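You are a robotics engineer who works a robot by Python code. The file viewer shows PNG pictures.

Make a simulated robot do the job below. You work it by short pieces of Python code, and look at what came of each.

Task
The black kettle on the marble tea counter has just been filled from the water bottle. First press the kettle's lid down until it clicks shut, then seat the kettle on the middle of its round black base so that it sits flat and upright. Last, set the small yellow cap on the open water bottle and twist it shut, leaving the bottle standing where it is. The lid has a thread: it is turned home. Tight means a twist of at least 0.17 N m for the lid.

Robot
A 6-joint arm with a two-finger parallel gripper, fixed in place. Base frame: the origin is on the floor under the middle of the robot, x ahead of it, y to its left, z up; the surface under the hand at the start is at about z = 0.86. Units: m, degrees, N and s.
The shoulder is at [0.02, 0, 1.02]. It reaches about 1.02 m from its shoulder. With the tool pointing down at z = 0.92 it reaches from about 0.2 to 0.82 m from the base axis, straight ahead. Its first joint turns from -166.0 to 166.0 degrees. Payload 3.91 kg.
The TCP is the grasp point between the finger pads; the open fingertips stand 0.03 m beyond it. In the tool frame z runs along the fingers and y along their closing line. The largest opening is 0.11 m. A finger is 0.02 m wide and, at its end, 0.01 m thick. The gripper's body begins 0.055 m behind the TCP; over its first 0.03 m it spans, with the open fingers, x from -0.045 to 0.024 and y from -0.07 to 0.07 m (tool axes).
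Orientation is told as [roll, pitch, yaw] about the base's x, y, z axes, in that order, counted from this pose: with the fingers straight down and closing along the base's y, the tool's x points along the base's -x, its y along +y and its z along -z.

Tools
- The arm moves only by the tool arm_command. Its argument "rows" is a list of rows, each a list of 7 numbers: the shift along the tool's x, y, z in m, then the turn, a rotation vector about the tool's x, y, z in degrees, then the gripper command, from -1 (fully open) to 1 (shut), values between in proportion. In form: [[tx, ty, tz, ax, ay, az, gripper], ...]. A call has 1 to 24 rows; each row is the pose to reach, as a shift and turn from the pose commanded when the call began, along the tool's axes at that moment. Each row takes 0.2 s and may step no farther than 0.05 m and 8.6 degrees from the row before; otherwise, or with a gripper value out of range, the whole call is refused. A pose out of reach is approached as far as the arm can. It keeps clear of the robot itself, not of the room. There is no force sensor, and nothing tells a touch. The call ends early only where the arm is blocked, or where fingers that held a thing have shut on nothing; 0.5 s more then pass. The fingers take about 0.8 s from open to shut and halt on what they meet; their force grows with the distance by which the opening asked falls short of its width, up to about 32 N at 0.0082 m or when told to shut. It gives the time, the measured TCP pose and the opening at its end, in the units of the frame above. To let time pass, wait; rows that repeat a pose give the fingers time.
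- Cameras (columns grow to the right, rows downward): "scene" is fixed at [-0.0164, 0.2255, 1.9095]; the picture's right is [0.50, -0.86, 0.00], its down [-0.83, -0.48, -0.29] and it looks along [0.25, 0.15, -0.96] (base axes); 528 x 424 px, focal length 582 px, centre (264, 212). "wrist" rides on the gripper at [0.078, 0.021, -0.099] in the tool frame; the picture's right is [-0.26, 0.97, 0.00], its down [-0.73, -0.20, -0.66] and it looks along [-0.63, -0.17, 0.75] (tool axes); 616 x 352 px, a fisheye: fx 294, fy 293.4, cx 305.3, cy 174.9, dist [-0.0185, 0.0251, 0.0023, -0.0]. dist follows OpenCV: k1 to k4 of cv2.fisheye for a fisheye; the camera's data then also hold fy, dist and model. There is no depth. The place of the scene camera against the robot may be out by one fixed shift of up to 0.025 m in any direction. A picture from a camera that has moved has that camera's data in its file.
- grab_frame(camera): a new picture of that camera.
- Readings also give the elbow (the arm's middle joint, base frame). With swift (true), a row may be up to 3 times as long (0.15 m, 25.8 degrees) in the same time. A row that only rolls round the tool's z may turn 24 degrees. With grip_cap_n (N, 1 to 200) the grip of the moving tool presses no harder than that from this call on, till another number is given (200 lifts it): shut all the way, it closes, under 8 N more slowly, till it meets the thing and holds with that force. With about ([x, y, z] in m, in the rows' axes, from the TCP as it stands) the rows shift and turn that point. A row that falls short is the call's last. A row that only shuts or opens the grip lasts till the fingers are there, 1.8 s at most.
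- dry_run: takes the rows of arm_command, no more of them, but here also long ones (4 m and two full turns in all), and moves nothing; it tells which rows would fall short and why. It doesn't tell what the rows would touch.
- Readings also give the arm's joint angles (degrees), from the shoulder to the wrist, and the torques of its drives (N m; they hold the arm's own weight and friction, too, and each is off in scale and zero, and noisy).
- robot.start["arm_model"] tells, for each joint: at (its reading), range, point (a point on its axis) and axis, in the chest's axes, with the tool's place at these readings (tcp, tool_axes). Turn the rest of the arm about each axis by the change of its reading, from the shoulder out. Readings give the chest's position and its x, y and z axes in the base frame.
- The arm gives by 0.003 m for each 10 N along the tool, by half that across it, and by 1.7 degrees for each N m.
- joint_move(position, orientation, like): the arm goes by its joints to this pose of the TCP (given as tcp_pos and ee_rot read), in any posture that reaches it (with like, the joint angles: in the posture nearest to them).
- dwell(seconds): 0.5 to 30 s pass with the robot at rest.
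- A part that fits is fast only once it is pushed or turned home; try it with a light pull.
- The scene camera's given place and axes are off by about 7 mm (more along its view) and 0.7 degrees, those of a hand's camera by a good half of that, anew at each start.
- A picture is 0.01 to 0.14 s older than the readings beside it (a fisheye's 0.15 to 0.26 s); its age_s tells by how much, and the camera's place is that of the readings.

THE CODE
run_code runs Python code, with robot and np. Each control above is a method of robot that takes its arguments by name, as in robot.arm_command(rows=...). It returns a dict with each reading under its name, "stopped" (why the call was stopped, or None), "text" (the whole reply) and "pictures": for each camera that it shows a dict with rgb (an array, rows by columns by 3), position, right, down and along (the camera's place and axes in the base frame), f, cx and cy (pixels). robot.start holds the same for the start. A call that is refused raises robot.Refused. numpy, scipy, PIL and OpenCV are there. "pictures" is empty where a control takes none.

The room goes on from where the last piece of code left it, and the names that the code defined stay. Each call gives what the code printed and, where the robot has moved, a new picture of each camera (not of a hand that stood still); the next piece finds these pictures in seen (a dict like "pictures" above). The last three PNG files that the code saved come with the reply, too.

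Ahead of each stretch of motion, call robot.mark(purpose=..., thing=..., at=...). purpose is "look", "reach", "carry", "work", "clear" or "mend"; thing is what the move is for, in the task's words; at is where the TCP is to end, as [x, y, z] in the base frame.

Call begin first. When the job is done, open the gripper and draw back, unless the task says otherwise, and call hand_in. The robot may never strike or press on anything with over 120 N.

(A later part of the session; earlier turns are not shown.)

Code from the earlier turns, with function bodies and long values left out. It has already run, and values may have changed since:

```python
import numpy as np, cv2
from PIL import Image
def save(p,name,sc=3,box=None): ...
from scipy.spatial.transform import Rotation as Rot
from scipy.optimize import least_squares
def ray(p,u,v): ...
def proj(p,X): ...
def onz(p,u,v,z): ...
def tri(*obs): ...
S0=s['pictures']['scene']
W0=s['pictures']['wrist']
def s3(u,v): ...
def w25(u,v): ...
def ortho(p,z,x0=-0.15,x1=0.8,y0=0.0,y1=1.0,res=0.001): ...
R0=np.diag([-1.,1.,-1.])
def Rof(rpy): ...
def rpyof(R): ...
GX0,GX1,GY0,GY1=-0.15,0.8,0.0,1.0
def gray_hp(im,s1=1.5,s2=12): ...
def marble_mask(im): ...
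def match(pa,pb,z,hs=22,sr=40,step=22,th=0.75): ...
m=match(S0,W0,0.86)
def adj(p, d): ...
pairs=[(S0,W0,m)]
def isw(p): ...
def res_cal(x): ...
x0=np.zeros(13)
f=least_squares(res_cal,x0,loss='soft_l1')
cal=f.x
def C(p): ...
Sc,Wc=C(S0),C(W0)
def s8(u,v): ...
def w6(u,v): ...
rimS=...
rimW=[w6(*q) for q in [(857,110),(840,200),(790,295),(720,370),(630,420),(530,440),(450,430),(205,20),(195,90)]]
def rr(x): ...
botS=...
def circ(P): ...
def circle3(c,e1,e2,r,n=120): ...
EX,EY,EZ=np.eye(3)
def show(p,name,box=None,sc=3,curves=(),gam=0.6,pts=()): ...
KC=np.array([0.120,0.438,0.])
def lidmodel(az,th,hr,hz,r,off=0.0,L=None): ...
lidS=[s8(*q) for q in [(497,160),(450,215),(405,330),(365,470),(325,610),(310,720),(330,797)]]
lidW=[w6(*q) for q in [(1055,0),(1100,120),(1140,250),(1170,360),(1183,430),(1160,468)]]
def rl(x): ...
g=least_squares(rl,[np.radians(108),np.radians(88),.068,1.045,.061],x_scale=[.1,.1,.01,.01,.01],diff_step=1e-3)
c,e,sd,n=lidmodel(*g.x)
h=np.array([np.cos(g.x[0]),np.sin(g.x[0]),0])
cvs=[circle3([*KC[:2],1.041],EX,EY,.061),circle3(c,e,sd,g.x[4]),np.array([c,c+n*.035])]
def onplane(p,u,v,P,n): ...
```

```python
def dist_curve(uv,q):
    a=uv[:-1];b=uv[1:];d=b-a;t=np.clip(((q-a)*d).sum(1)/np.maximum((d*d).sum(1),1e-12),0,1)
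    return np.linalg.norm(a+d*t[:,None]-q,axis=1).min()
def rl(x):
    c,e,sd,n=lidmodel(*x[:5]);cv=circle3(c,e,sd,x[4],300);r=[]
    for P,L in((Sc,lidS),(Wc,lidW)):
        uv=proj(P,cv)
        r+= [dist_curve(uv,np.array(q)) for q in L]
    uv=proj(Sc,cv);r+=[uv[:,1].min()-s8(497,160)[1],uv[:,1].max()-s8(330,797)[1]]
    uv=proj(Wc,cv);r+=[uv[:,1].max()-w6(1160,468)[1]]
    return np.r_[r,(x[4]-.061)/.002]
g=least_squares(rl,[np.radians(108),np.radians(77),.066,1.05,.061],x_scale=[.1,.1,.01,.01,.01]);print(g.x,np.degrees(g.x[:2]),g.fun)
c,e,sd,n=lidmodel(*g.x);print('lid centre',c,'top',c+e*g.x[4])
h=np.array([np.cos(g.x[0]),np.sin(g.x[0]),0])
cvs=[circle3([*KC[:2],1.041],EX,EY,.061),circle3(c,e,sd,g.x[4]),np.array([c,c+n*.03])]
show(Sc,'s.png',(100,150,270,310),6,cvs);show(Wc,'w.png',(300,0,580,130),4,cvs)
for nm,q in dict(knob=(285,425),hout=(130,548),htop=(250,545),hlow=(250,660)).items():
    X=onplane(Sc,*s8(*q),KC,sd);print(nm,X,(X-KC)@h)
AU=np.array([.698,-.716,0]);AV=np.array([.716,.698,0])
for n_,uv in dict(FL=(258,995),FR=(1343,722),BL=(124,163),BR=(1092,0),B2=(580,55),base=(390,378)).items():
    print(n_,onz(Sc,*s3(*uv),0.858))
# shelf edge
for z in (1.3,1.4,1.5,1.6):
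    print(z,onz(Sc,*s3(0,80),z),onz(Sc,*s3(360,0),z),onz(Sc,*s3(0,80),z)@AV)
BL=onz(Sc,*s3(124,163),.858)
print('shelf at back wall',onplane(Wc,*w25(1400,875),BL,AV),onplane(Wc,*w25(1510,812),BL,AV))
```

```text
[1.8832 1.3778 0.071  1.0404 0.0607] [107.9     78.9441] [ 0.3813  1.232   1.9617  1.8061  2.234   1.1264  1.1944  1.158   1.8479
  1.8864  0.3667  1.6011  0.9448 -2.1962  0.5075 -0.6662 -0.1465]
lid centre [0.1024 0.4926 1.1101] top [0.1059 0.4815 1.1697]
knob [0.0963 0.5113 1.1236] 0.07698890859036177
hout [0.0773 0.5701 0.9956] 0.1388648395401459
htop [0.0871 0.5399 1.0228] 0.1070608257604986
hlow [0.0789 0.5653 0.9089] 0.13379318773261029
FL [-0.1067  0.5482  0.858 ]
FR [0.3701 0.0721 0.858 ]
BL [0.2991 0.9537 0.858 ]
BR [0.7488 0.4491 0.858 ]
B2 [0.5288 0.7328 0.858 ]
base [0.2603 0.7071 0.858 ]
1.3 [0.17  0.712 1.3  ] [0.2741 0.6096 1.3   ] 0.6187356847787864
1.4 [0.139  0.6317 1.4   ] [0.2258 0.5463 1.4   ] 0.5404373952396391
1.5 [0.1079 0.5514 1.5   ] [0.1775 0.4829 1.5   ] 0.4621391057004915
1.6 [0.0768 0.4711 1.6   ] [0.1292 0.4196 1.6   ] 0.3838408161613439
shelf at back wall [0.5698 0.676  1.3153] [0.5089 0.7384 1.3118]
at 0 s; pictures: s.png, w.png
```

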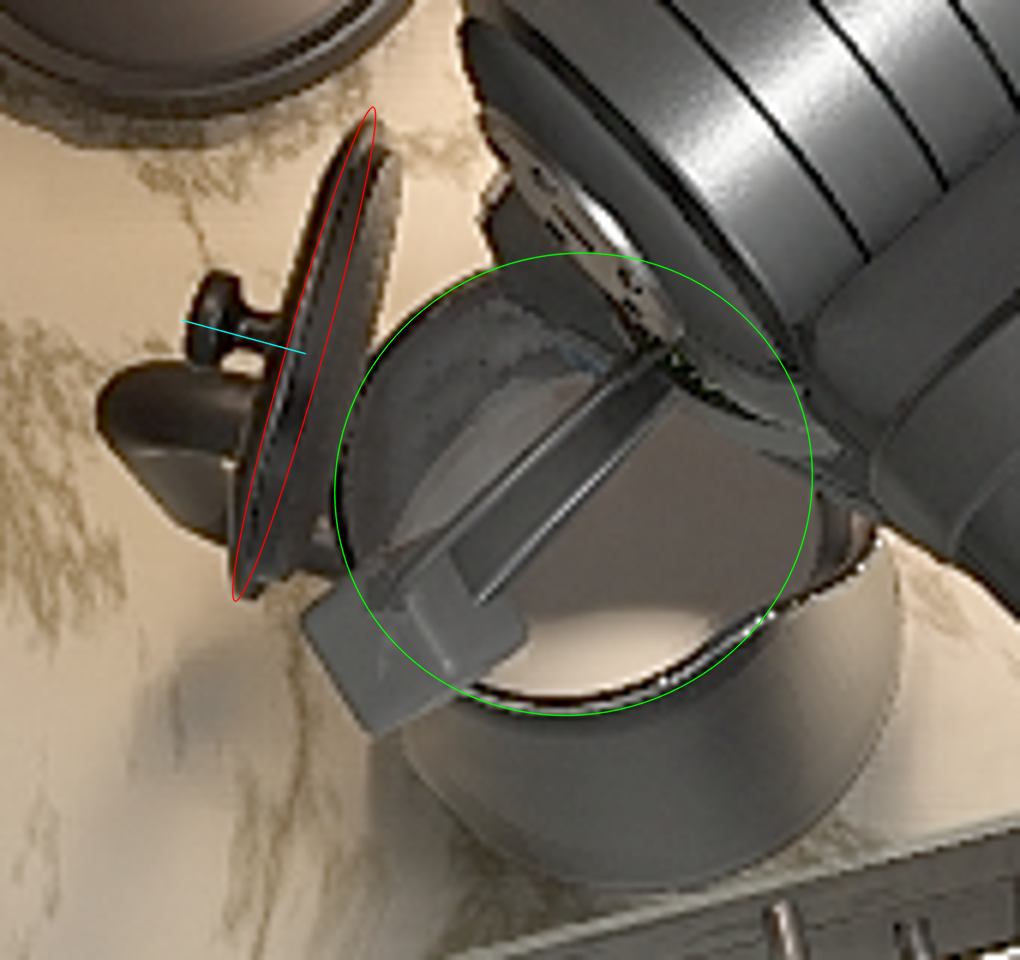

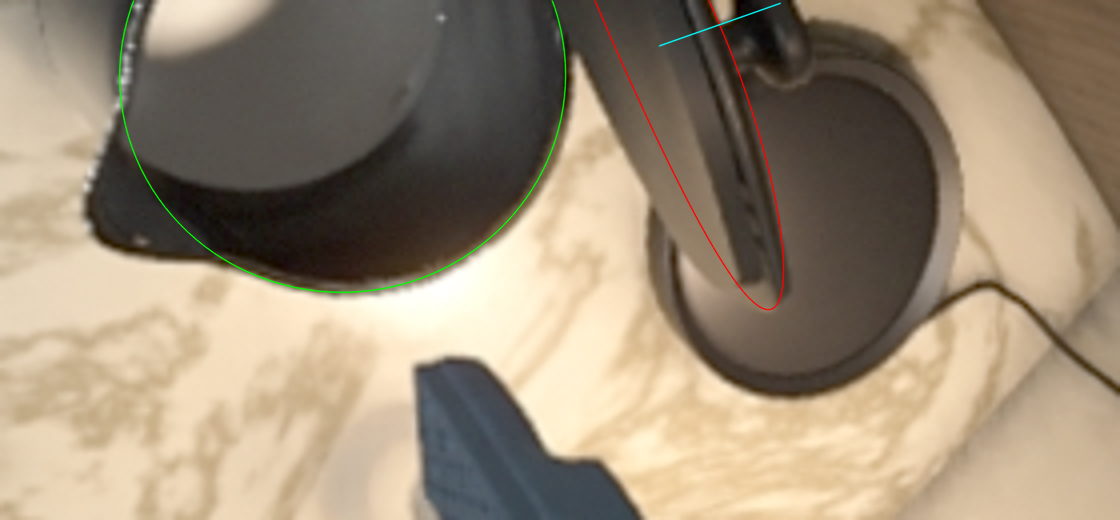

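```python
AU=np.array([.7071,-.7071,0]);AV=np.array([.7071,.7071,0]);UW=-0.463
Pc=np.array([0.1201,0.3485,1.2468]);Rc=Rof([0,0,0]);Gc=-1.0
for q in [(400,825),(500,985),(705,840)]:
    print(Rc.T@(onz(Sc,*s8(*q),1.365)-Pc))
def gof(w): return float(np.clip(1-2*w/0.11,-1,1))
from scipy.spatial.transform import Slerp
from scipy.interpolate import PchipInterpolator
def mkrows(poses):
    return [[*map(float,Rc.T@(np.array(P)-Pc)),*map(float,Rot.from_matrix(Rc.T@R).as_rotvec(degrees=True)),float(g)] for P,R,g in poses]
LOG=[]
def send(poses,**kw):
    global Pc,Rc,Gc,last
    r=robot.arm_command(rows=mkrows(poses),**kw);last=r
    Pc,Rc,Gc=np.array(poses[-1][0],float),poses[-1][1],poses[-1][2]
    LOG.append((Pc,Rc,Gc,r))
    print('t',r['time'],'stopped',r['stopped'],'cmd',Pc,rpyof(Rc).round(1),'| tcp',r['tcp_pos'],r['ee_rot'],'w',r['width'],'\n   q',r['joint angles'],'tq',r['joint torques'])
    if r['stopped']: print(r['text'])
    return r
def path(wps,v=0.15,w=30,nmin=2,ease=True):
    # wps: list of (P,R,g); smooth curve from the commanded pose
    Ps=np.array([Pc]+[a[0] for a in wps],float);Rs=Rot.from_matrix([Rc]+[a[1] for a in wps]);gs=np.array([Gc]+[a[2] for a in wps])
    d=np.maximum(np.linalg.norm(np.diff(Ps,axis=0),axis=1)/v,np.degrees((Rs[:-1].inv()*Rs[1:]).magnitude())/w)+1e-4
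    T=np.r_[0,np.cumsum(d)];fp=PchipInterpolator(T,Ps);sl=Slerp(T,Rs)
    n=max(nmin,int(np.ceil(T[-1]/0.2))+(2 if ease else 0))
    wt=np.ones(n)
    if ease and n>=4: wt[[0,-1]]=.35;wt[[1,-2]]=.75
    ts=np.minimum(np.cumsum(wt)/wt.sum()*T[-1],T[-1])
    return [(fp(t),sl(t).as_matrix(),float(np.interp(t,T,gs))) for t in ts]
def go(wps,v=0.15,w=30,nmin=2,**kw):
    ps=path(wps,v,w,nmin)
    k=int(np.ceil(len(ps)/24));r=None
    for part in np.array_split(np.arange(len(ps)),k):
        r=send([ps[i] for i in part],**kw)
        if r['stopped']: break
    return r
def Y(yaw): return Rof([0,0,yaw])
AZ=108.;h=np.array([np.cos(np.radians(AZ)),np.sin(np.radians(AZ)),0])
Ph=KC+0.085*h+1.228*EZ
ps=path([(Ph,Y(AZ-180),gof(0.04))],w=36)
print(len(ps),Ph);print(robot.dry_run(rows=mkrows(ps))['text'])
```

```text
[ 0.093   0.035  -0.1182]
[ 0.1029  0.0141 -0.1182]
[ 0.076   0.003  -0.1182]
13 [0.0937 0.5188 1.228 ]
every row is in reach
at 0 s; pictures: scene, wrist
```

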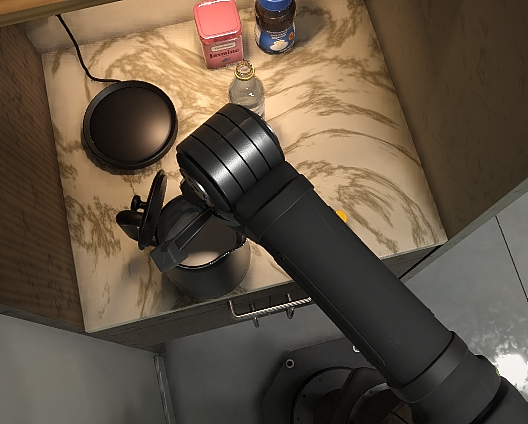

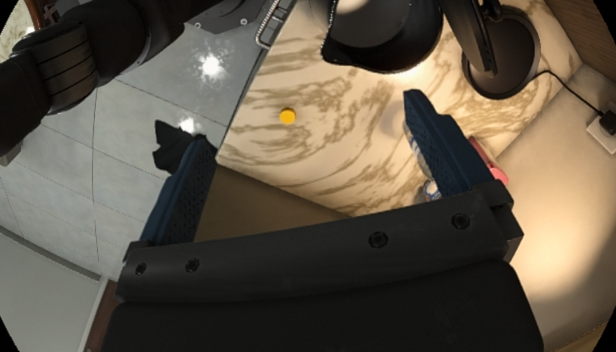

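```python
robot.mark(purpose="reach",thing="kettle's lid",at=list(map(float,Ph)))
r=send(ps)
def pics():
    a=robot.grab_frame(camera='scene')['pictures']['scene'];b=robot.grab_frame(camera='wrist')['pictures']['wrist'];return a,b
S1,W1=pics()
show(C(S1),'s.png',None,3,cvs,gam=.7);show(C(W1),'w.png',None,2.6,cvs,gam=.7)
```

```text
t 3.4 stopped None cmd [0.0937 0.5188 1.228 ] [  0.   0. -72.] | tcp [0.0946, 0.5195, 1.2283] [0.0, -0.3, -72.3] w 0.0387 
   q [-82.0, 21.2, 0.0, 63.0, 0.0, 96.0, 154.2] tq [-0.37, -17.79, -0.49, -10.8, -0.01, -0.09, -0.03]
at 3 s; pictures: scene, wrist, s.png, w.png
```

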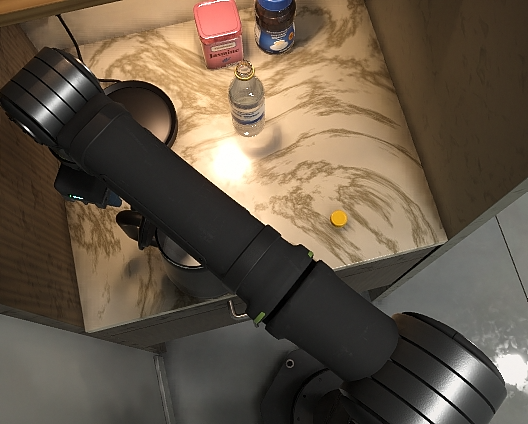

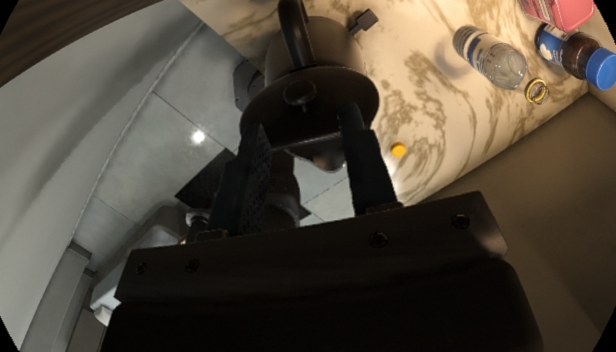

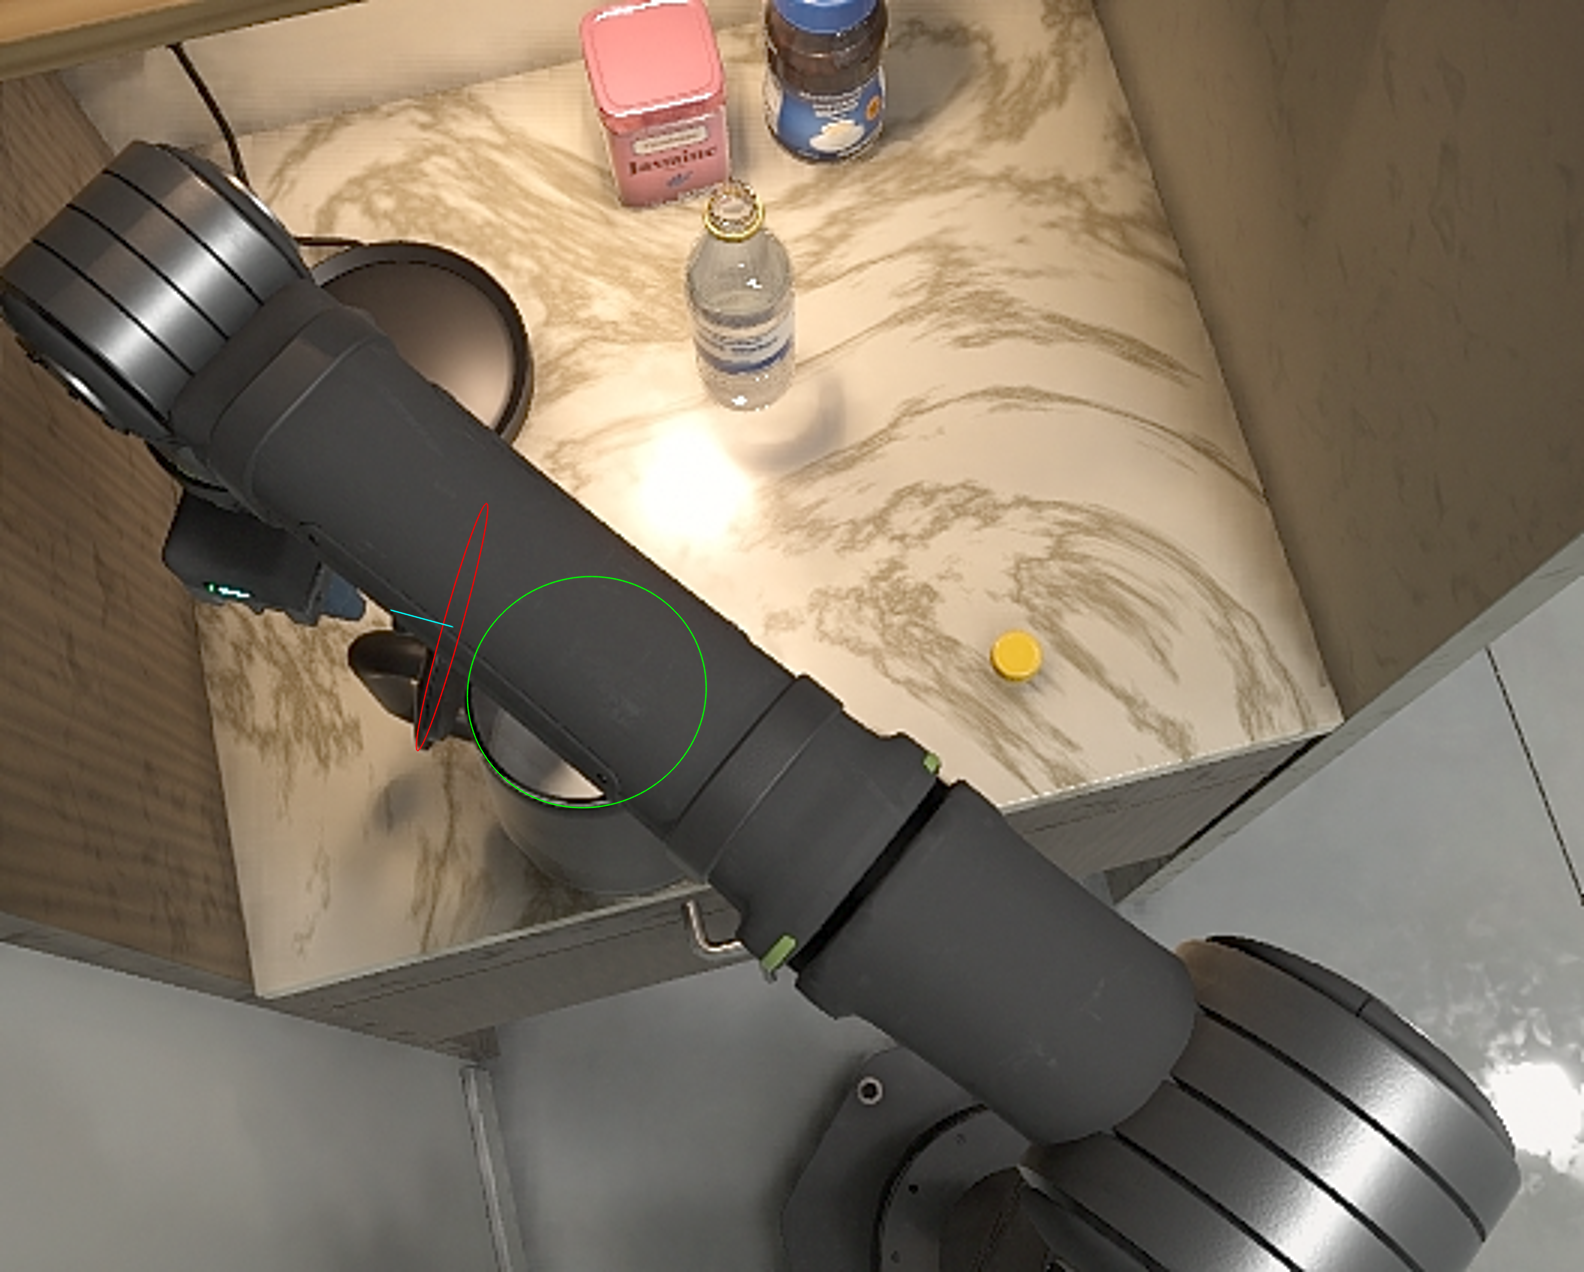

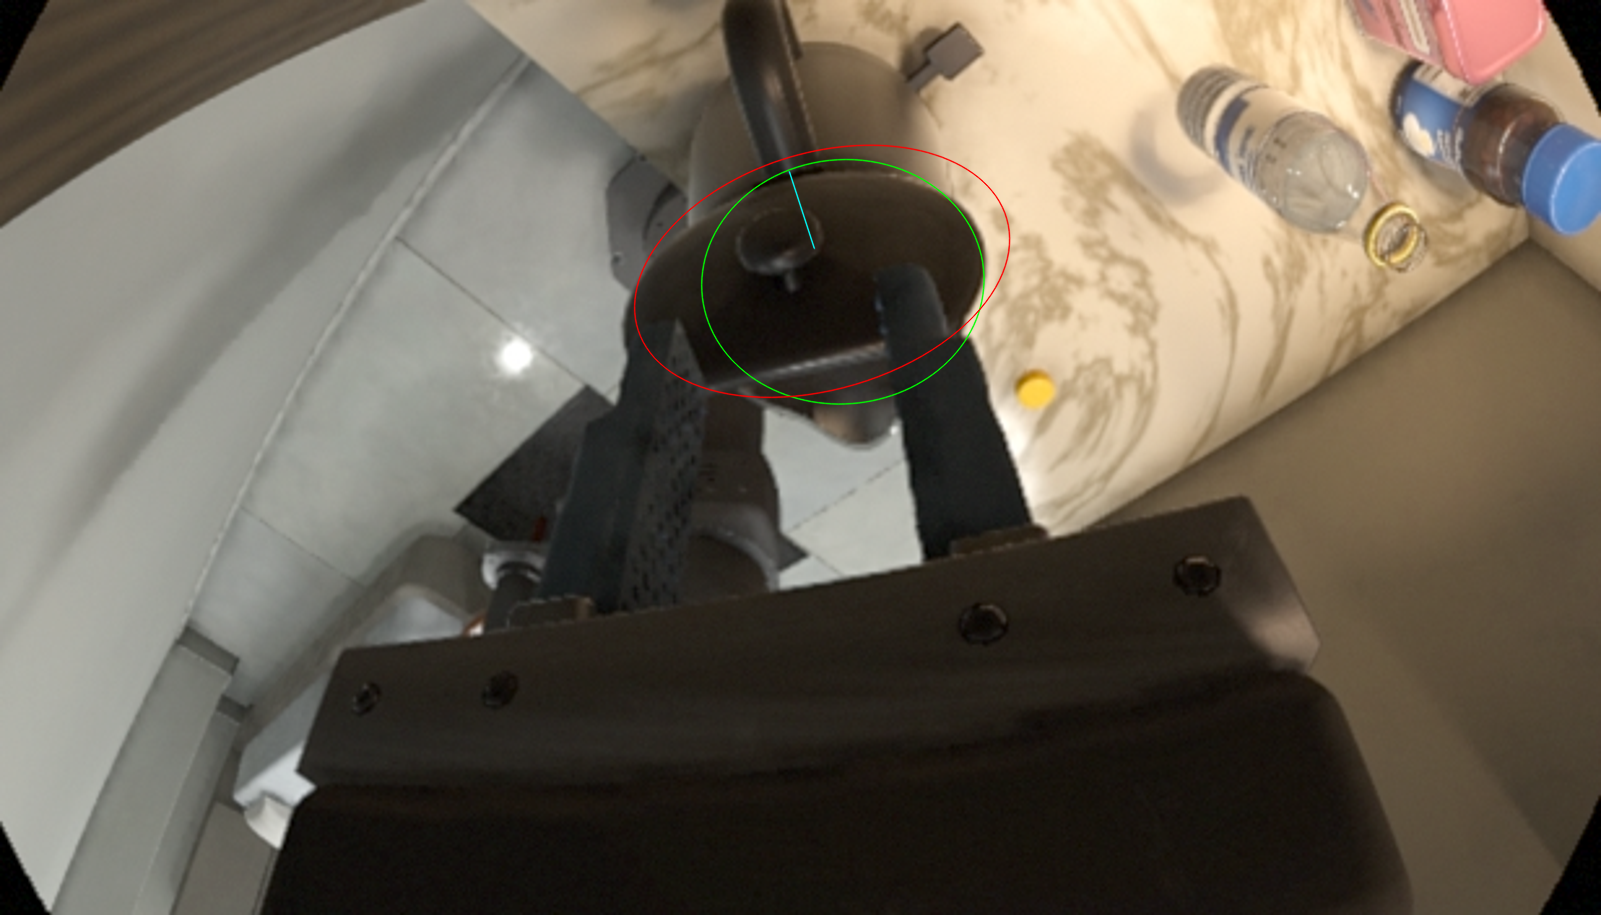

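```python
def match2(pa,pb,sr=25):
    return match(C(pa),C(pb),cal[12],sr=sr)
pairs=[(S1,W0,match2(S1,W0)),(S1,W1,match2(S1,W1)),(W0,W1,match2(W0,W1))]
print([len(a[2]) for a in pairs])
def recal():
    global cal
    f=least_squares(res_cal,cal,loss='soft_l1',x_scale=0.01);cal=f.x
    sg=np.sqrt(np.diag(np.linalg.inv(f.jac.T@f.jac)))
    print(cal, np.degrees(cal[3:6]),np.degrees(cal[9:12]),np.std(f.fun[13:]),'\nsigma',sg)
recal()
Sc,Wc=C(S0),C(W0)
def w26(u,v): return ((u+.5)/2.6-.5,(v+.5)/2.6-.5)
print('cap',tri((C(S1),*s3(1016,654)),(C(W0),*w25(719,291)),(C(W1),*w26(1035,391))))
print('spout',tri((Sc,*s3(738,722)),(Wc,*w25(808,145)),(C(W1),*w26(862,447))))
print('neck ring',tri((C(S1),*s3(734,214)),(C(W1),*w26(1394,234))))
g=least_squares(rr,[.11,.44,1.03,.065]);print('rim',g.x,g.fun)
print('bottom',circ([onz(Sc,u,v,cal[12]+.008) for u,v in botS]))
print('knob',tri((Sc,*s8(285,425)),(C(W1),*w26(778,240))))
show(C(W1),'w.png',(220,0,420,190),7,[],gam=.5)
```

```text
[60, 42, 46]
[ 0.0024  0.0019  0.0079 -0.0099 -0.0181 -0.0097  0.0004 -0.0011 -0.0028
 -0.0066  0.0011  0.0056  0.8568] [-0.5669 -1.0352 -0.5552] [-0.3755  0.061   0.3206] 0.30926135486629586 
sigma [0.0038 0.0041 0.0089 0.0035 0.0034 0.0058 0.0017 0.0025 0.0034 0.0016
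 0.0039 0.0047 0.0058]
cap (array([0.2969, 0.2684, 0.8658]), [0.0002, 0.0004, 0.0006])
spout (array([0.1383, 0.3635, 1.0507]), [0.0015, 0.0012, 0.0023])
neck ring (array([0.3805, 0.5126, 1.054 ]), [0.0006, 0.0006])
rim [0.1161 0.4408 1.043  0.06  ] [ 0.0421  0.4505  0.1929 -1.3984 -0.362  -0.892   0.2238  0.523   0.4644
  0.2897  1.6567  0.4984 -0.6067 -0.3244  0.0111  0.2712 -0.3717  0.0411
 -0.71  ]
bottom (array([0.1143, 0.4387, 0.0779]), np.float64(0.001077811668632106))
knob (array([0.092 , 0.5094, 1.1316]), [0.0003, 0.0003])
at 3 s; pictures: w.png
```

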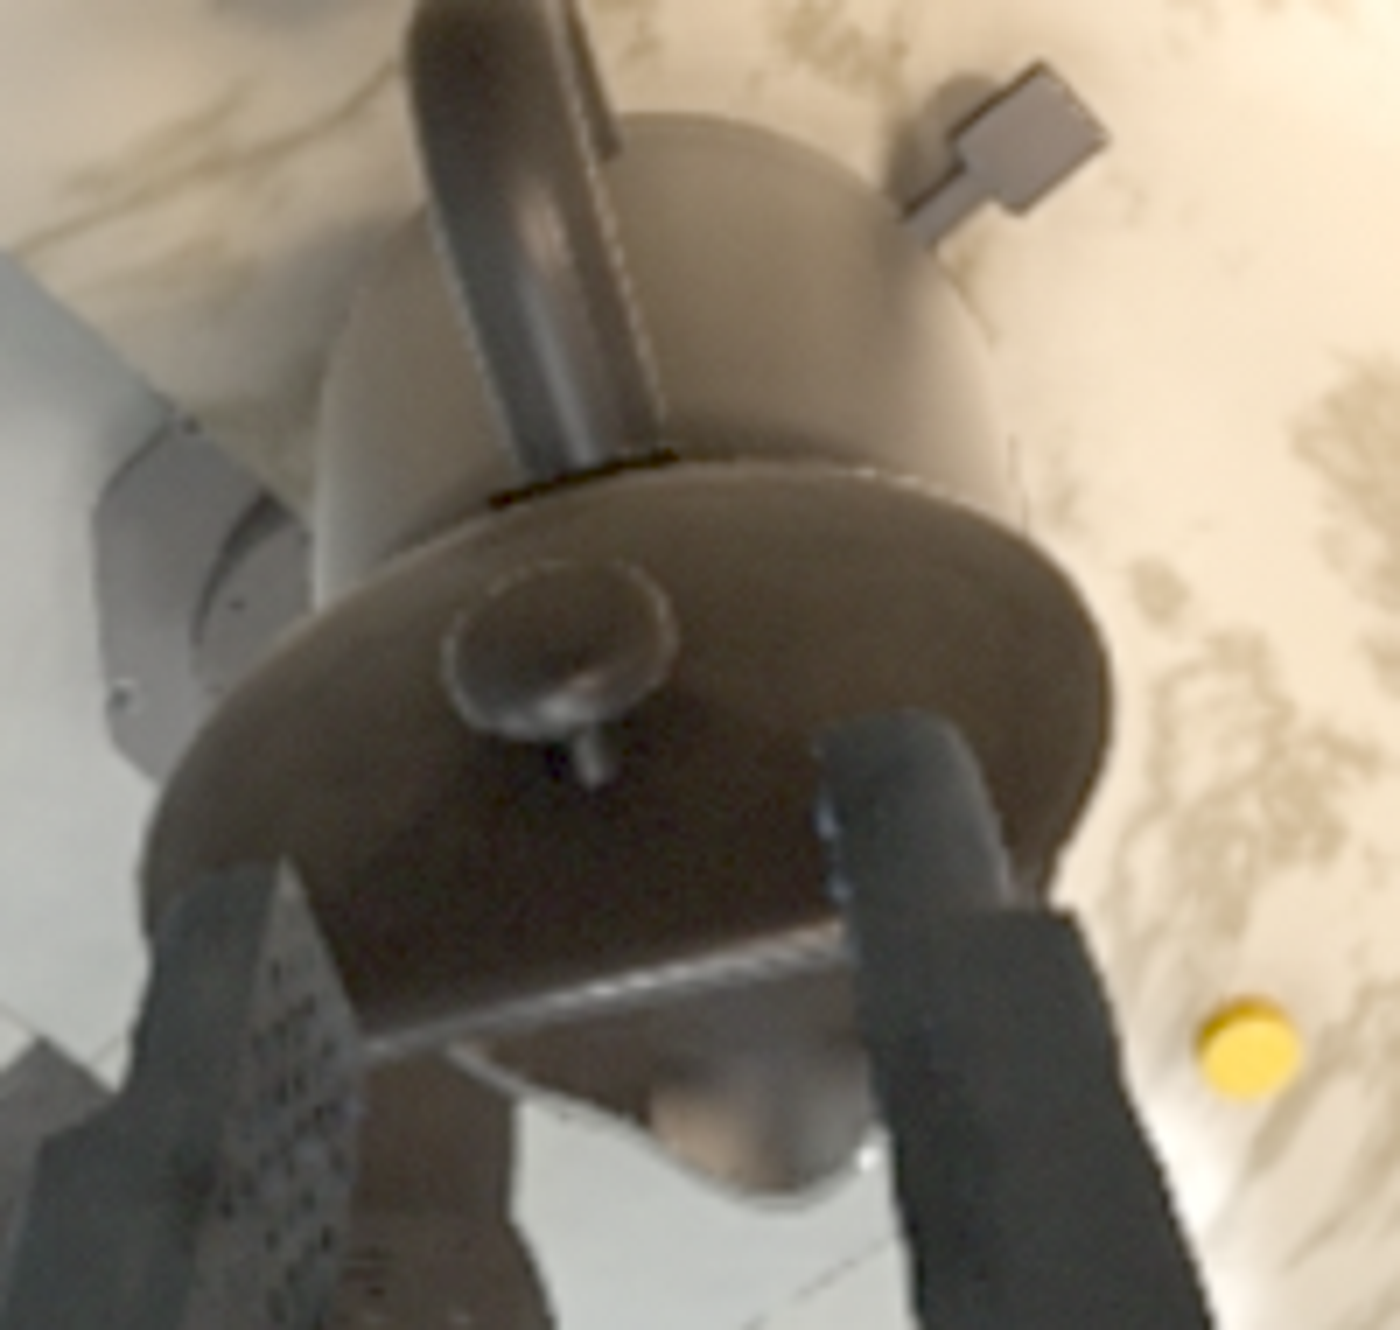

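```python
KC=np.array([0.1152,0.4398,0])
def w7(u,v): return (220+(u+.5)/7-.5,(v+.5)/7-.5)
lidW1=[w7(*q) for q in [(143,890),(165,800),(230,700),(330,608),(450,535),(720,462),(880,472),(1010,520),(1090,610),(1113,710),(1090,820)]]
def rl(x):
    c,e,sd,n=lidmodel(*x[:5],L=.064);cv=circle3(c,e,sd,x[4],300);r=[]
    for P,L,wt in((Sc,lidS,.3),(Wc,lidW,.3),(C(W1),lidW1,1)):
        uv=proj(P,cv)
        r+= [wt*dist_curve(uv,np.array(q)) for q in L]
    uv=proj(Sc,cv);r+=[uv[:,1].min()-s8(497,160)[1],uv[:,1].max()-s8(330,797)[1]]
    return np.r_[r,(x[4]-.060)/.002]
g=least_squares(rl,[np.radians(108),np.radians(77),.066,1.05,.061],x_scale=[.1,.1,.01,.01,.01]);print(g.x,np.degrees(g.x[:2]),g.fun)
c,e,sd,n=lidmodel(*g.x[:5],L=.064);print('lid centre',c,(c-KC)@h)
for q in [(380,1045),(830,940)]:
    X=onplane(C(W1),*w7(*q),c,n);print('flat',X,(X-c)@e,(X-c)@sd,(X-KC)@h)
for q in [(490,497),(678,452)]:
    X=onz(C(W1),*w7(*q),1.047);print('hinge',X,(X-KC)@sd,(X-KC)@h)
for q in [(410,40),(570,40),(440,250),(620,220),(520,470),(660,430)]:
    X=onz(C(W1),*w7(*q),1.015);print('handle',X,(X-KC)@sd,(X-KC)@h)
for q in [(1042,62),(1110,140),(915,230)]:
    X=onz(C(W1),*w7(*q),0.89);print('switch',X,np.linalg.norm((X-KC)[:2]),np.degrees(np.arctan2(*(X-KC)[1::-1])))
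cvs=[circle3([*KC[:2],1.043],EX,EY,.060),circle3(c,e,sd,g.x[4]),np.array([c,c+n*.03]),circle3([*KC[:2],.865],EX,EY,.078)]
show(Sc,'s.png',(100,150,270,310),6,cvs);show(C(W1),'w.png',(220,0,420,190),6,cvs,gam=.5)
```

```text
[1.8983 1.3902 0.065  1.0542 0.0583] [108.7651  79.6525] [ 0.0651  0.2661  0.4988  0.5345  0.7899  0.5968  0.0589  0.043   0.3067
  0.4546  0.0957  0.4536  0.2665  0.1888  0.0727  0.2359  0.2433  0.0004
  0.1989  0.1253  0.4718  0.2585  0.3487  0.4997 -0.7716  0.0234 -0.8458]
lid centre [0.098  0.4905 1.1171] 0.05350645447860007
flat [0.075  0.4751 1.1564] 0.03990928616719642 0.026756999391070284 0.045981362288108105
flat [0.1201 0.4904 1.1566] 0.04017450739797888 -0.020889850992534268 0.046569944417122706
hinge [0.0816 0.4934 1.047 ] 0.014564423554295462 0.06136285075958503
hinge [0.1081 0.5016 1.047 ] -0.013171920145367451 0.06096383827464451
handle [0.0669 0.556  1.015 ] 0.00836715445790448 0.12540031636992988
handle [0.0902 0.5565 1.015 ] -0.013917698027432273 0.11874599785951673
handle [0.0719 0.5225 1.015 ] 0.014358936424816815 0.09205625084727334
handle [0.0989 0.5283 1.015 ] -0.01307428371585885 0.08922273521173221
handle [0.0852 0.4858 1.015 ] 0.013611836783815286 0.05307262381342706
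handle [0.107  0.4937 1.015 ] -0.009564943712395307 0.05382980584724555
switch [0.1875 0.5416 0.89  ] 0.12483000311668091 54.622496108730715
switch [0.2042 0.5262 0.89  ] 0.1240225992832437 44.12889695279059
switch [0.1647 0.501  0.89  ] 0.07869355759145795 51.03373684903798
at 3 s; pictures: s.png, w.png
```

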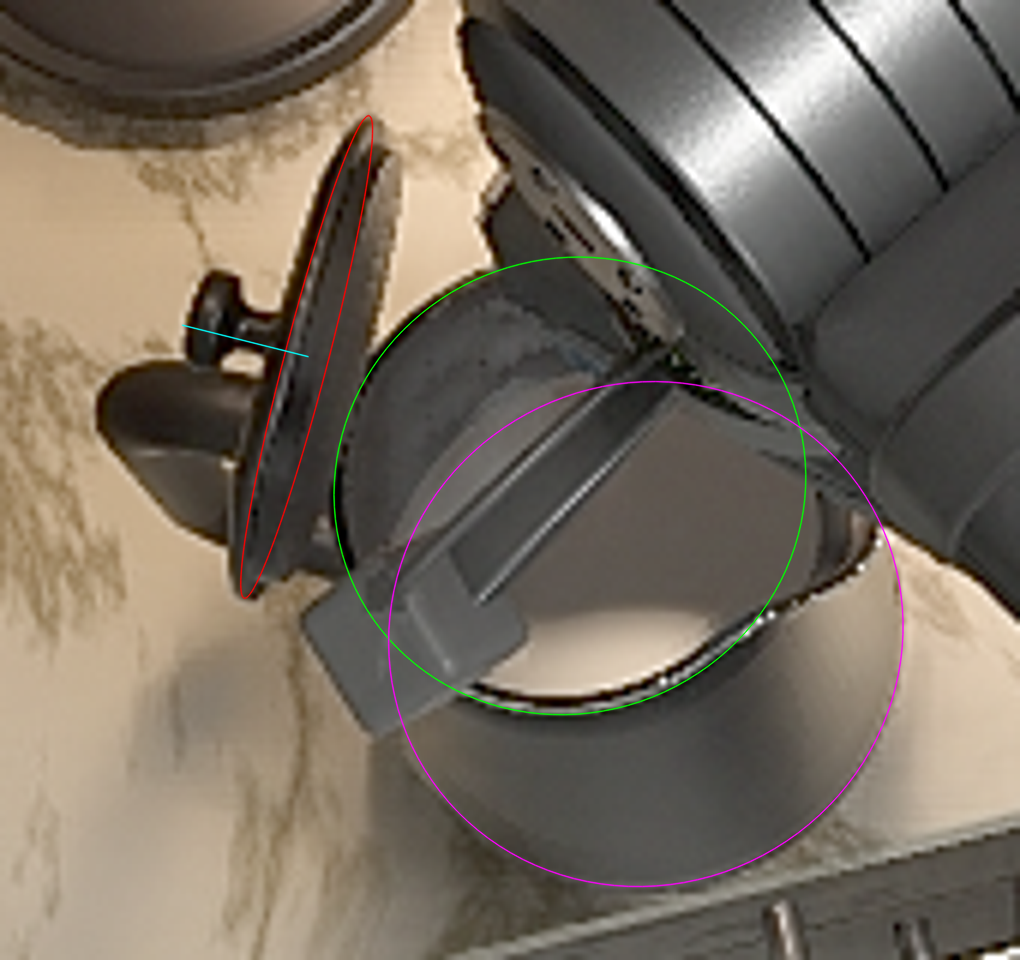

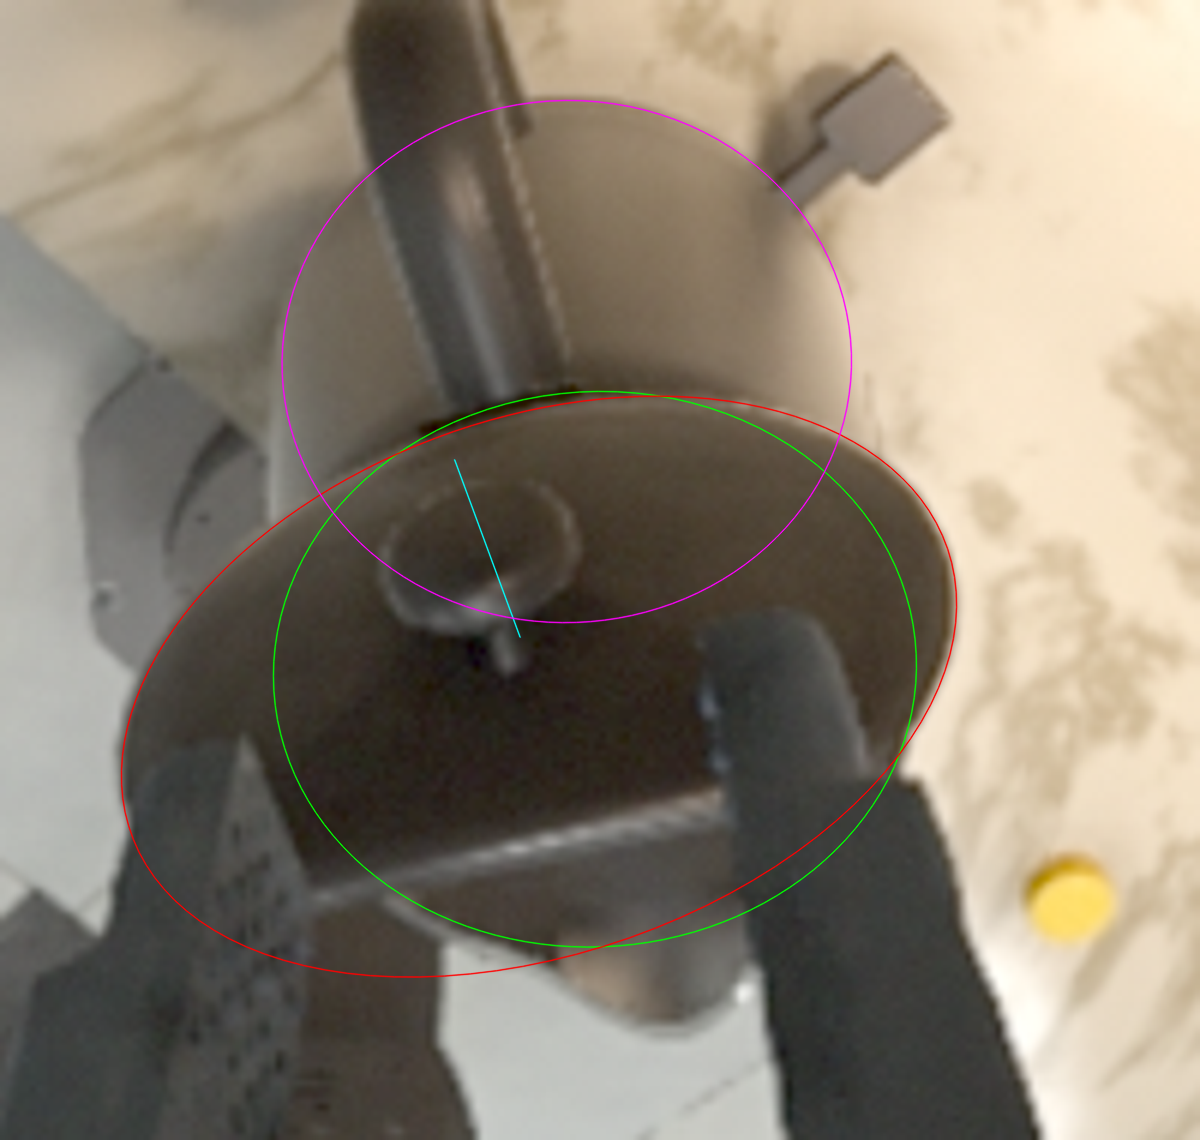

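```python
AZ=108.6;h=np.array([np.cos(np.radians(AZ)),np.sin(np.radians(AZ)),0]);sd=np.cross(EZ,h)
RK=Y(AZ-180)
def K(a,z,s=0): return KC+a*h+s*sd+z*EZ
def lidtcp(th,L=.088,off=.003):
    t=np.radians(th);return K(.066-L*np.cos(t)+off*np.sin(t)+.009,1.05+L*np.sin(t)+off*np.cos(t)+.03)
g40=gof(.04)
robot.mark(purpose="work",thing="kettle's lid",at=list(map(float,lidtcp(0))))
wps=[(K(.080,1.185),RK,g40),(K(.073,1.170),RK,g40)]+[(lidtcp(t),RK,g40) for t in (75,65,55,45,35,25,15,5)]
r=go(wps,v=0.06)
S2,W2=pics()
cvs=[circle3([*KC[:2],1.043],EX,EY,.060),circle3([*KC[:2],.865],EX,EY,.078)]
show(C(S2),'s.png',(90,150,280,310),6,cvs);show(C(W2),'w.png',(160,0,460,240),5,cvs,gam=.5)
```

```text
t 7.3 stopped None cmd [0.1192 0.428  1.0907] [  0.    0.  -71.4] | tcp [0.12, 0.4292, 1.0958] [-0.3, 0.4, -71.3] w 0.0387 
   q [-76.8, 12.6, 0.0, 92.9, 0.4, 74.5, 148.0] tq [0.63, -8.54, -0.56, -4.4, -0.44, 0.25, -0.09]
at 7 s; pictures: scene, wrist, s.png, w.png
```

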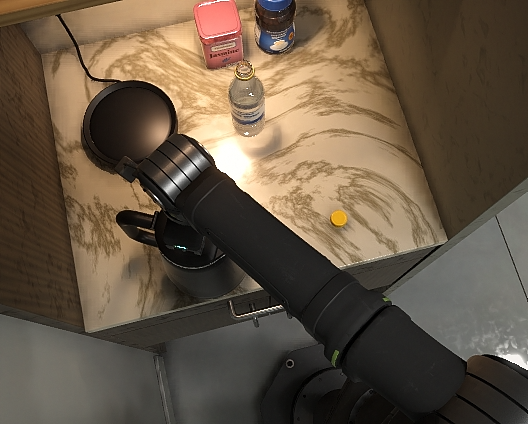

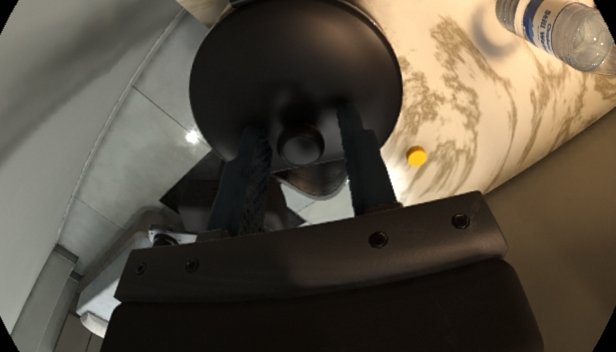

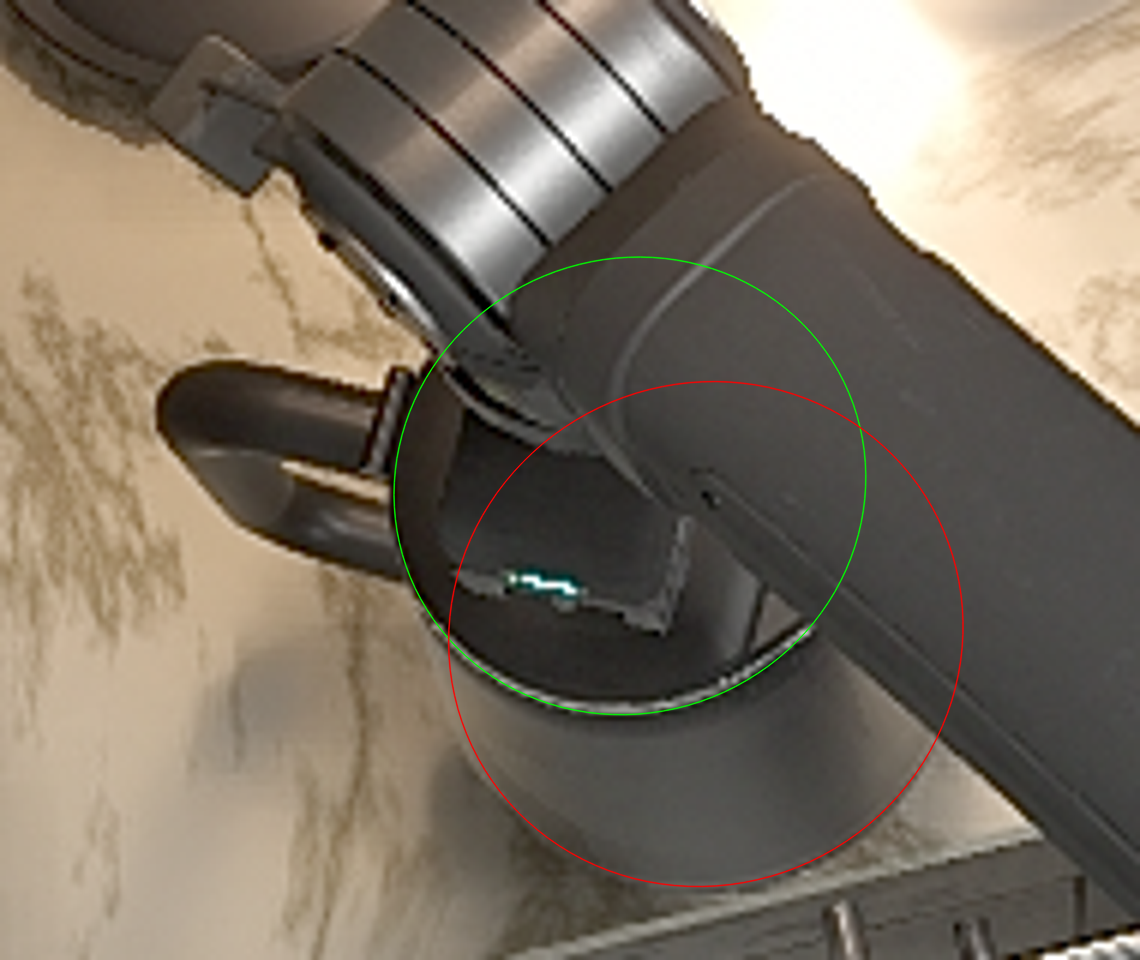

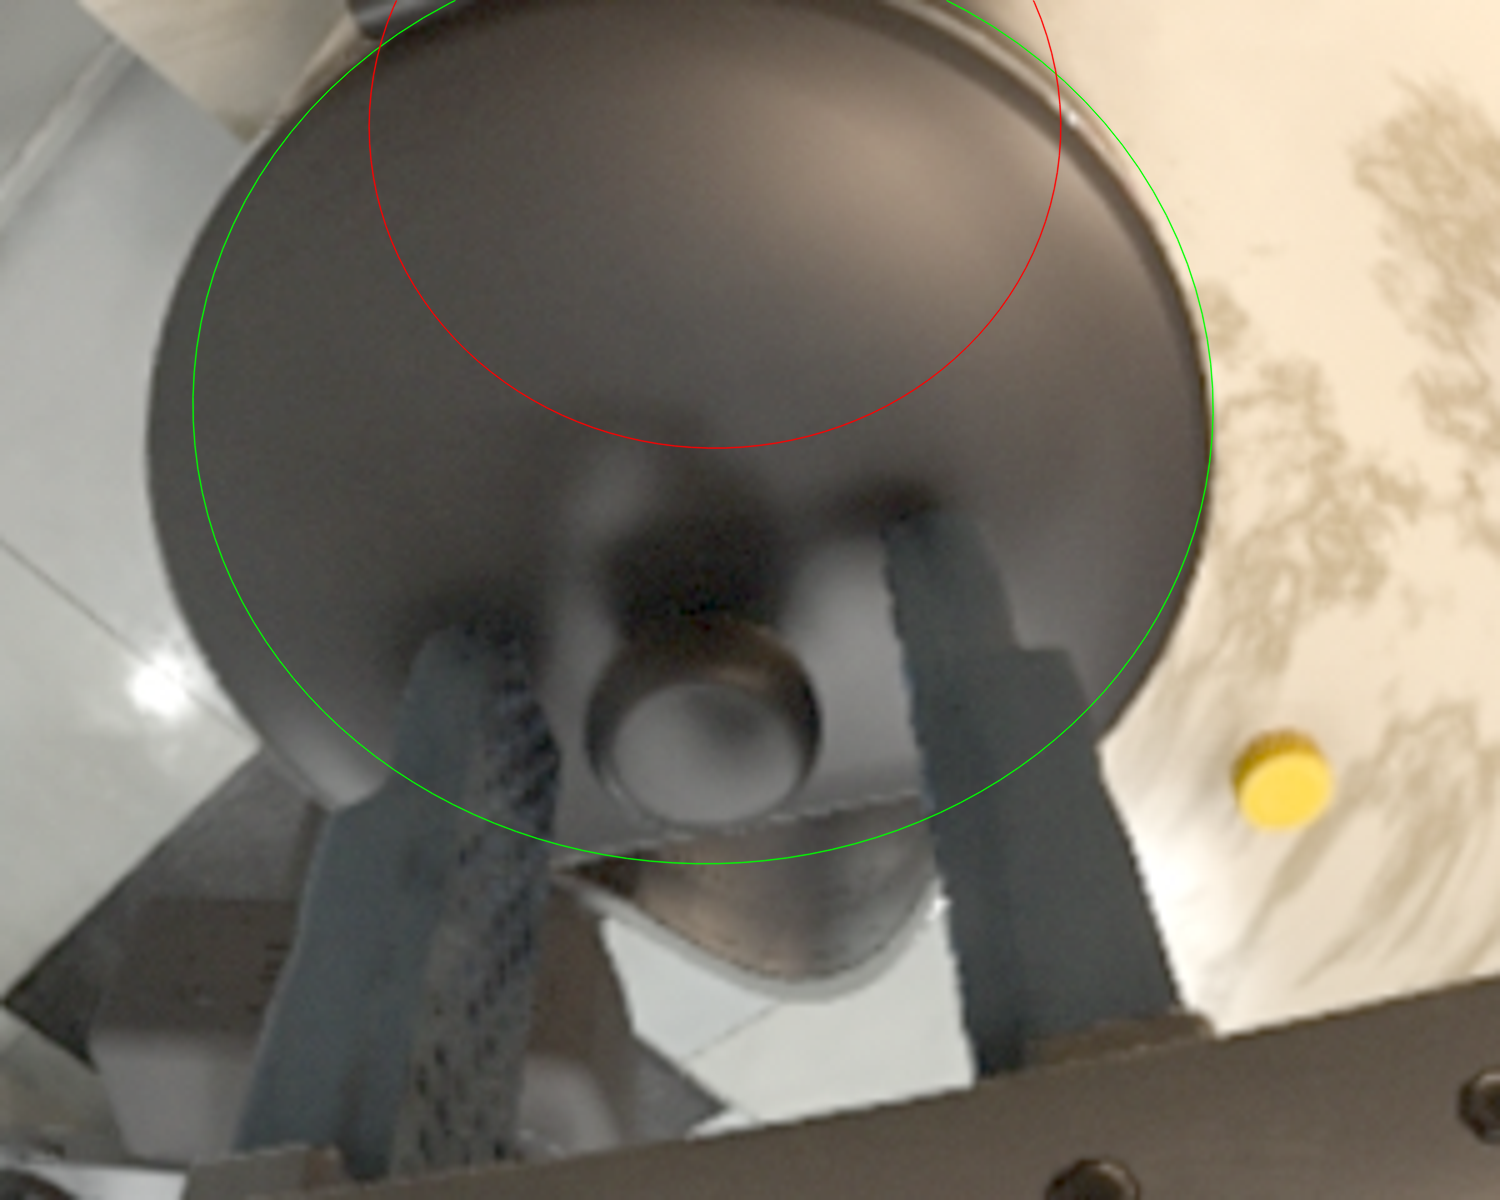

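```python
robot.mark(purpose="work",thing="kettle's lid",at=list(map(float,Pc-0.005*EZ)))
r=go([(Pc-0.005*EZ,RK,g40)],v=0.02,nmin=3)
S3,W3=pics()
show(C(W3),'w.png',(160,0,460,240),5,cvs,gam=.5)
```

```text
t 8.2 stopped None cmd [0.1192 0.428  1.0857] [  0.    0.  -71.4] | tcp [0.1201, 0.4291, 1.0955] [-0.5, 0.5, -71.3] w 0.0387 
   q [-76.7, 12.6, 0.0, 92.9, 0.7, 74.3, 147.8] tq [0.14, -2.99, -0.34, 0.09, -0.25, -0.18, -0.11]
at 8 s; pictures: scene, wrist, w.png
```

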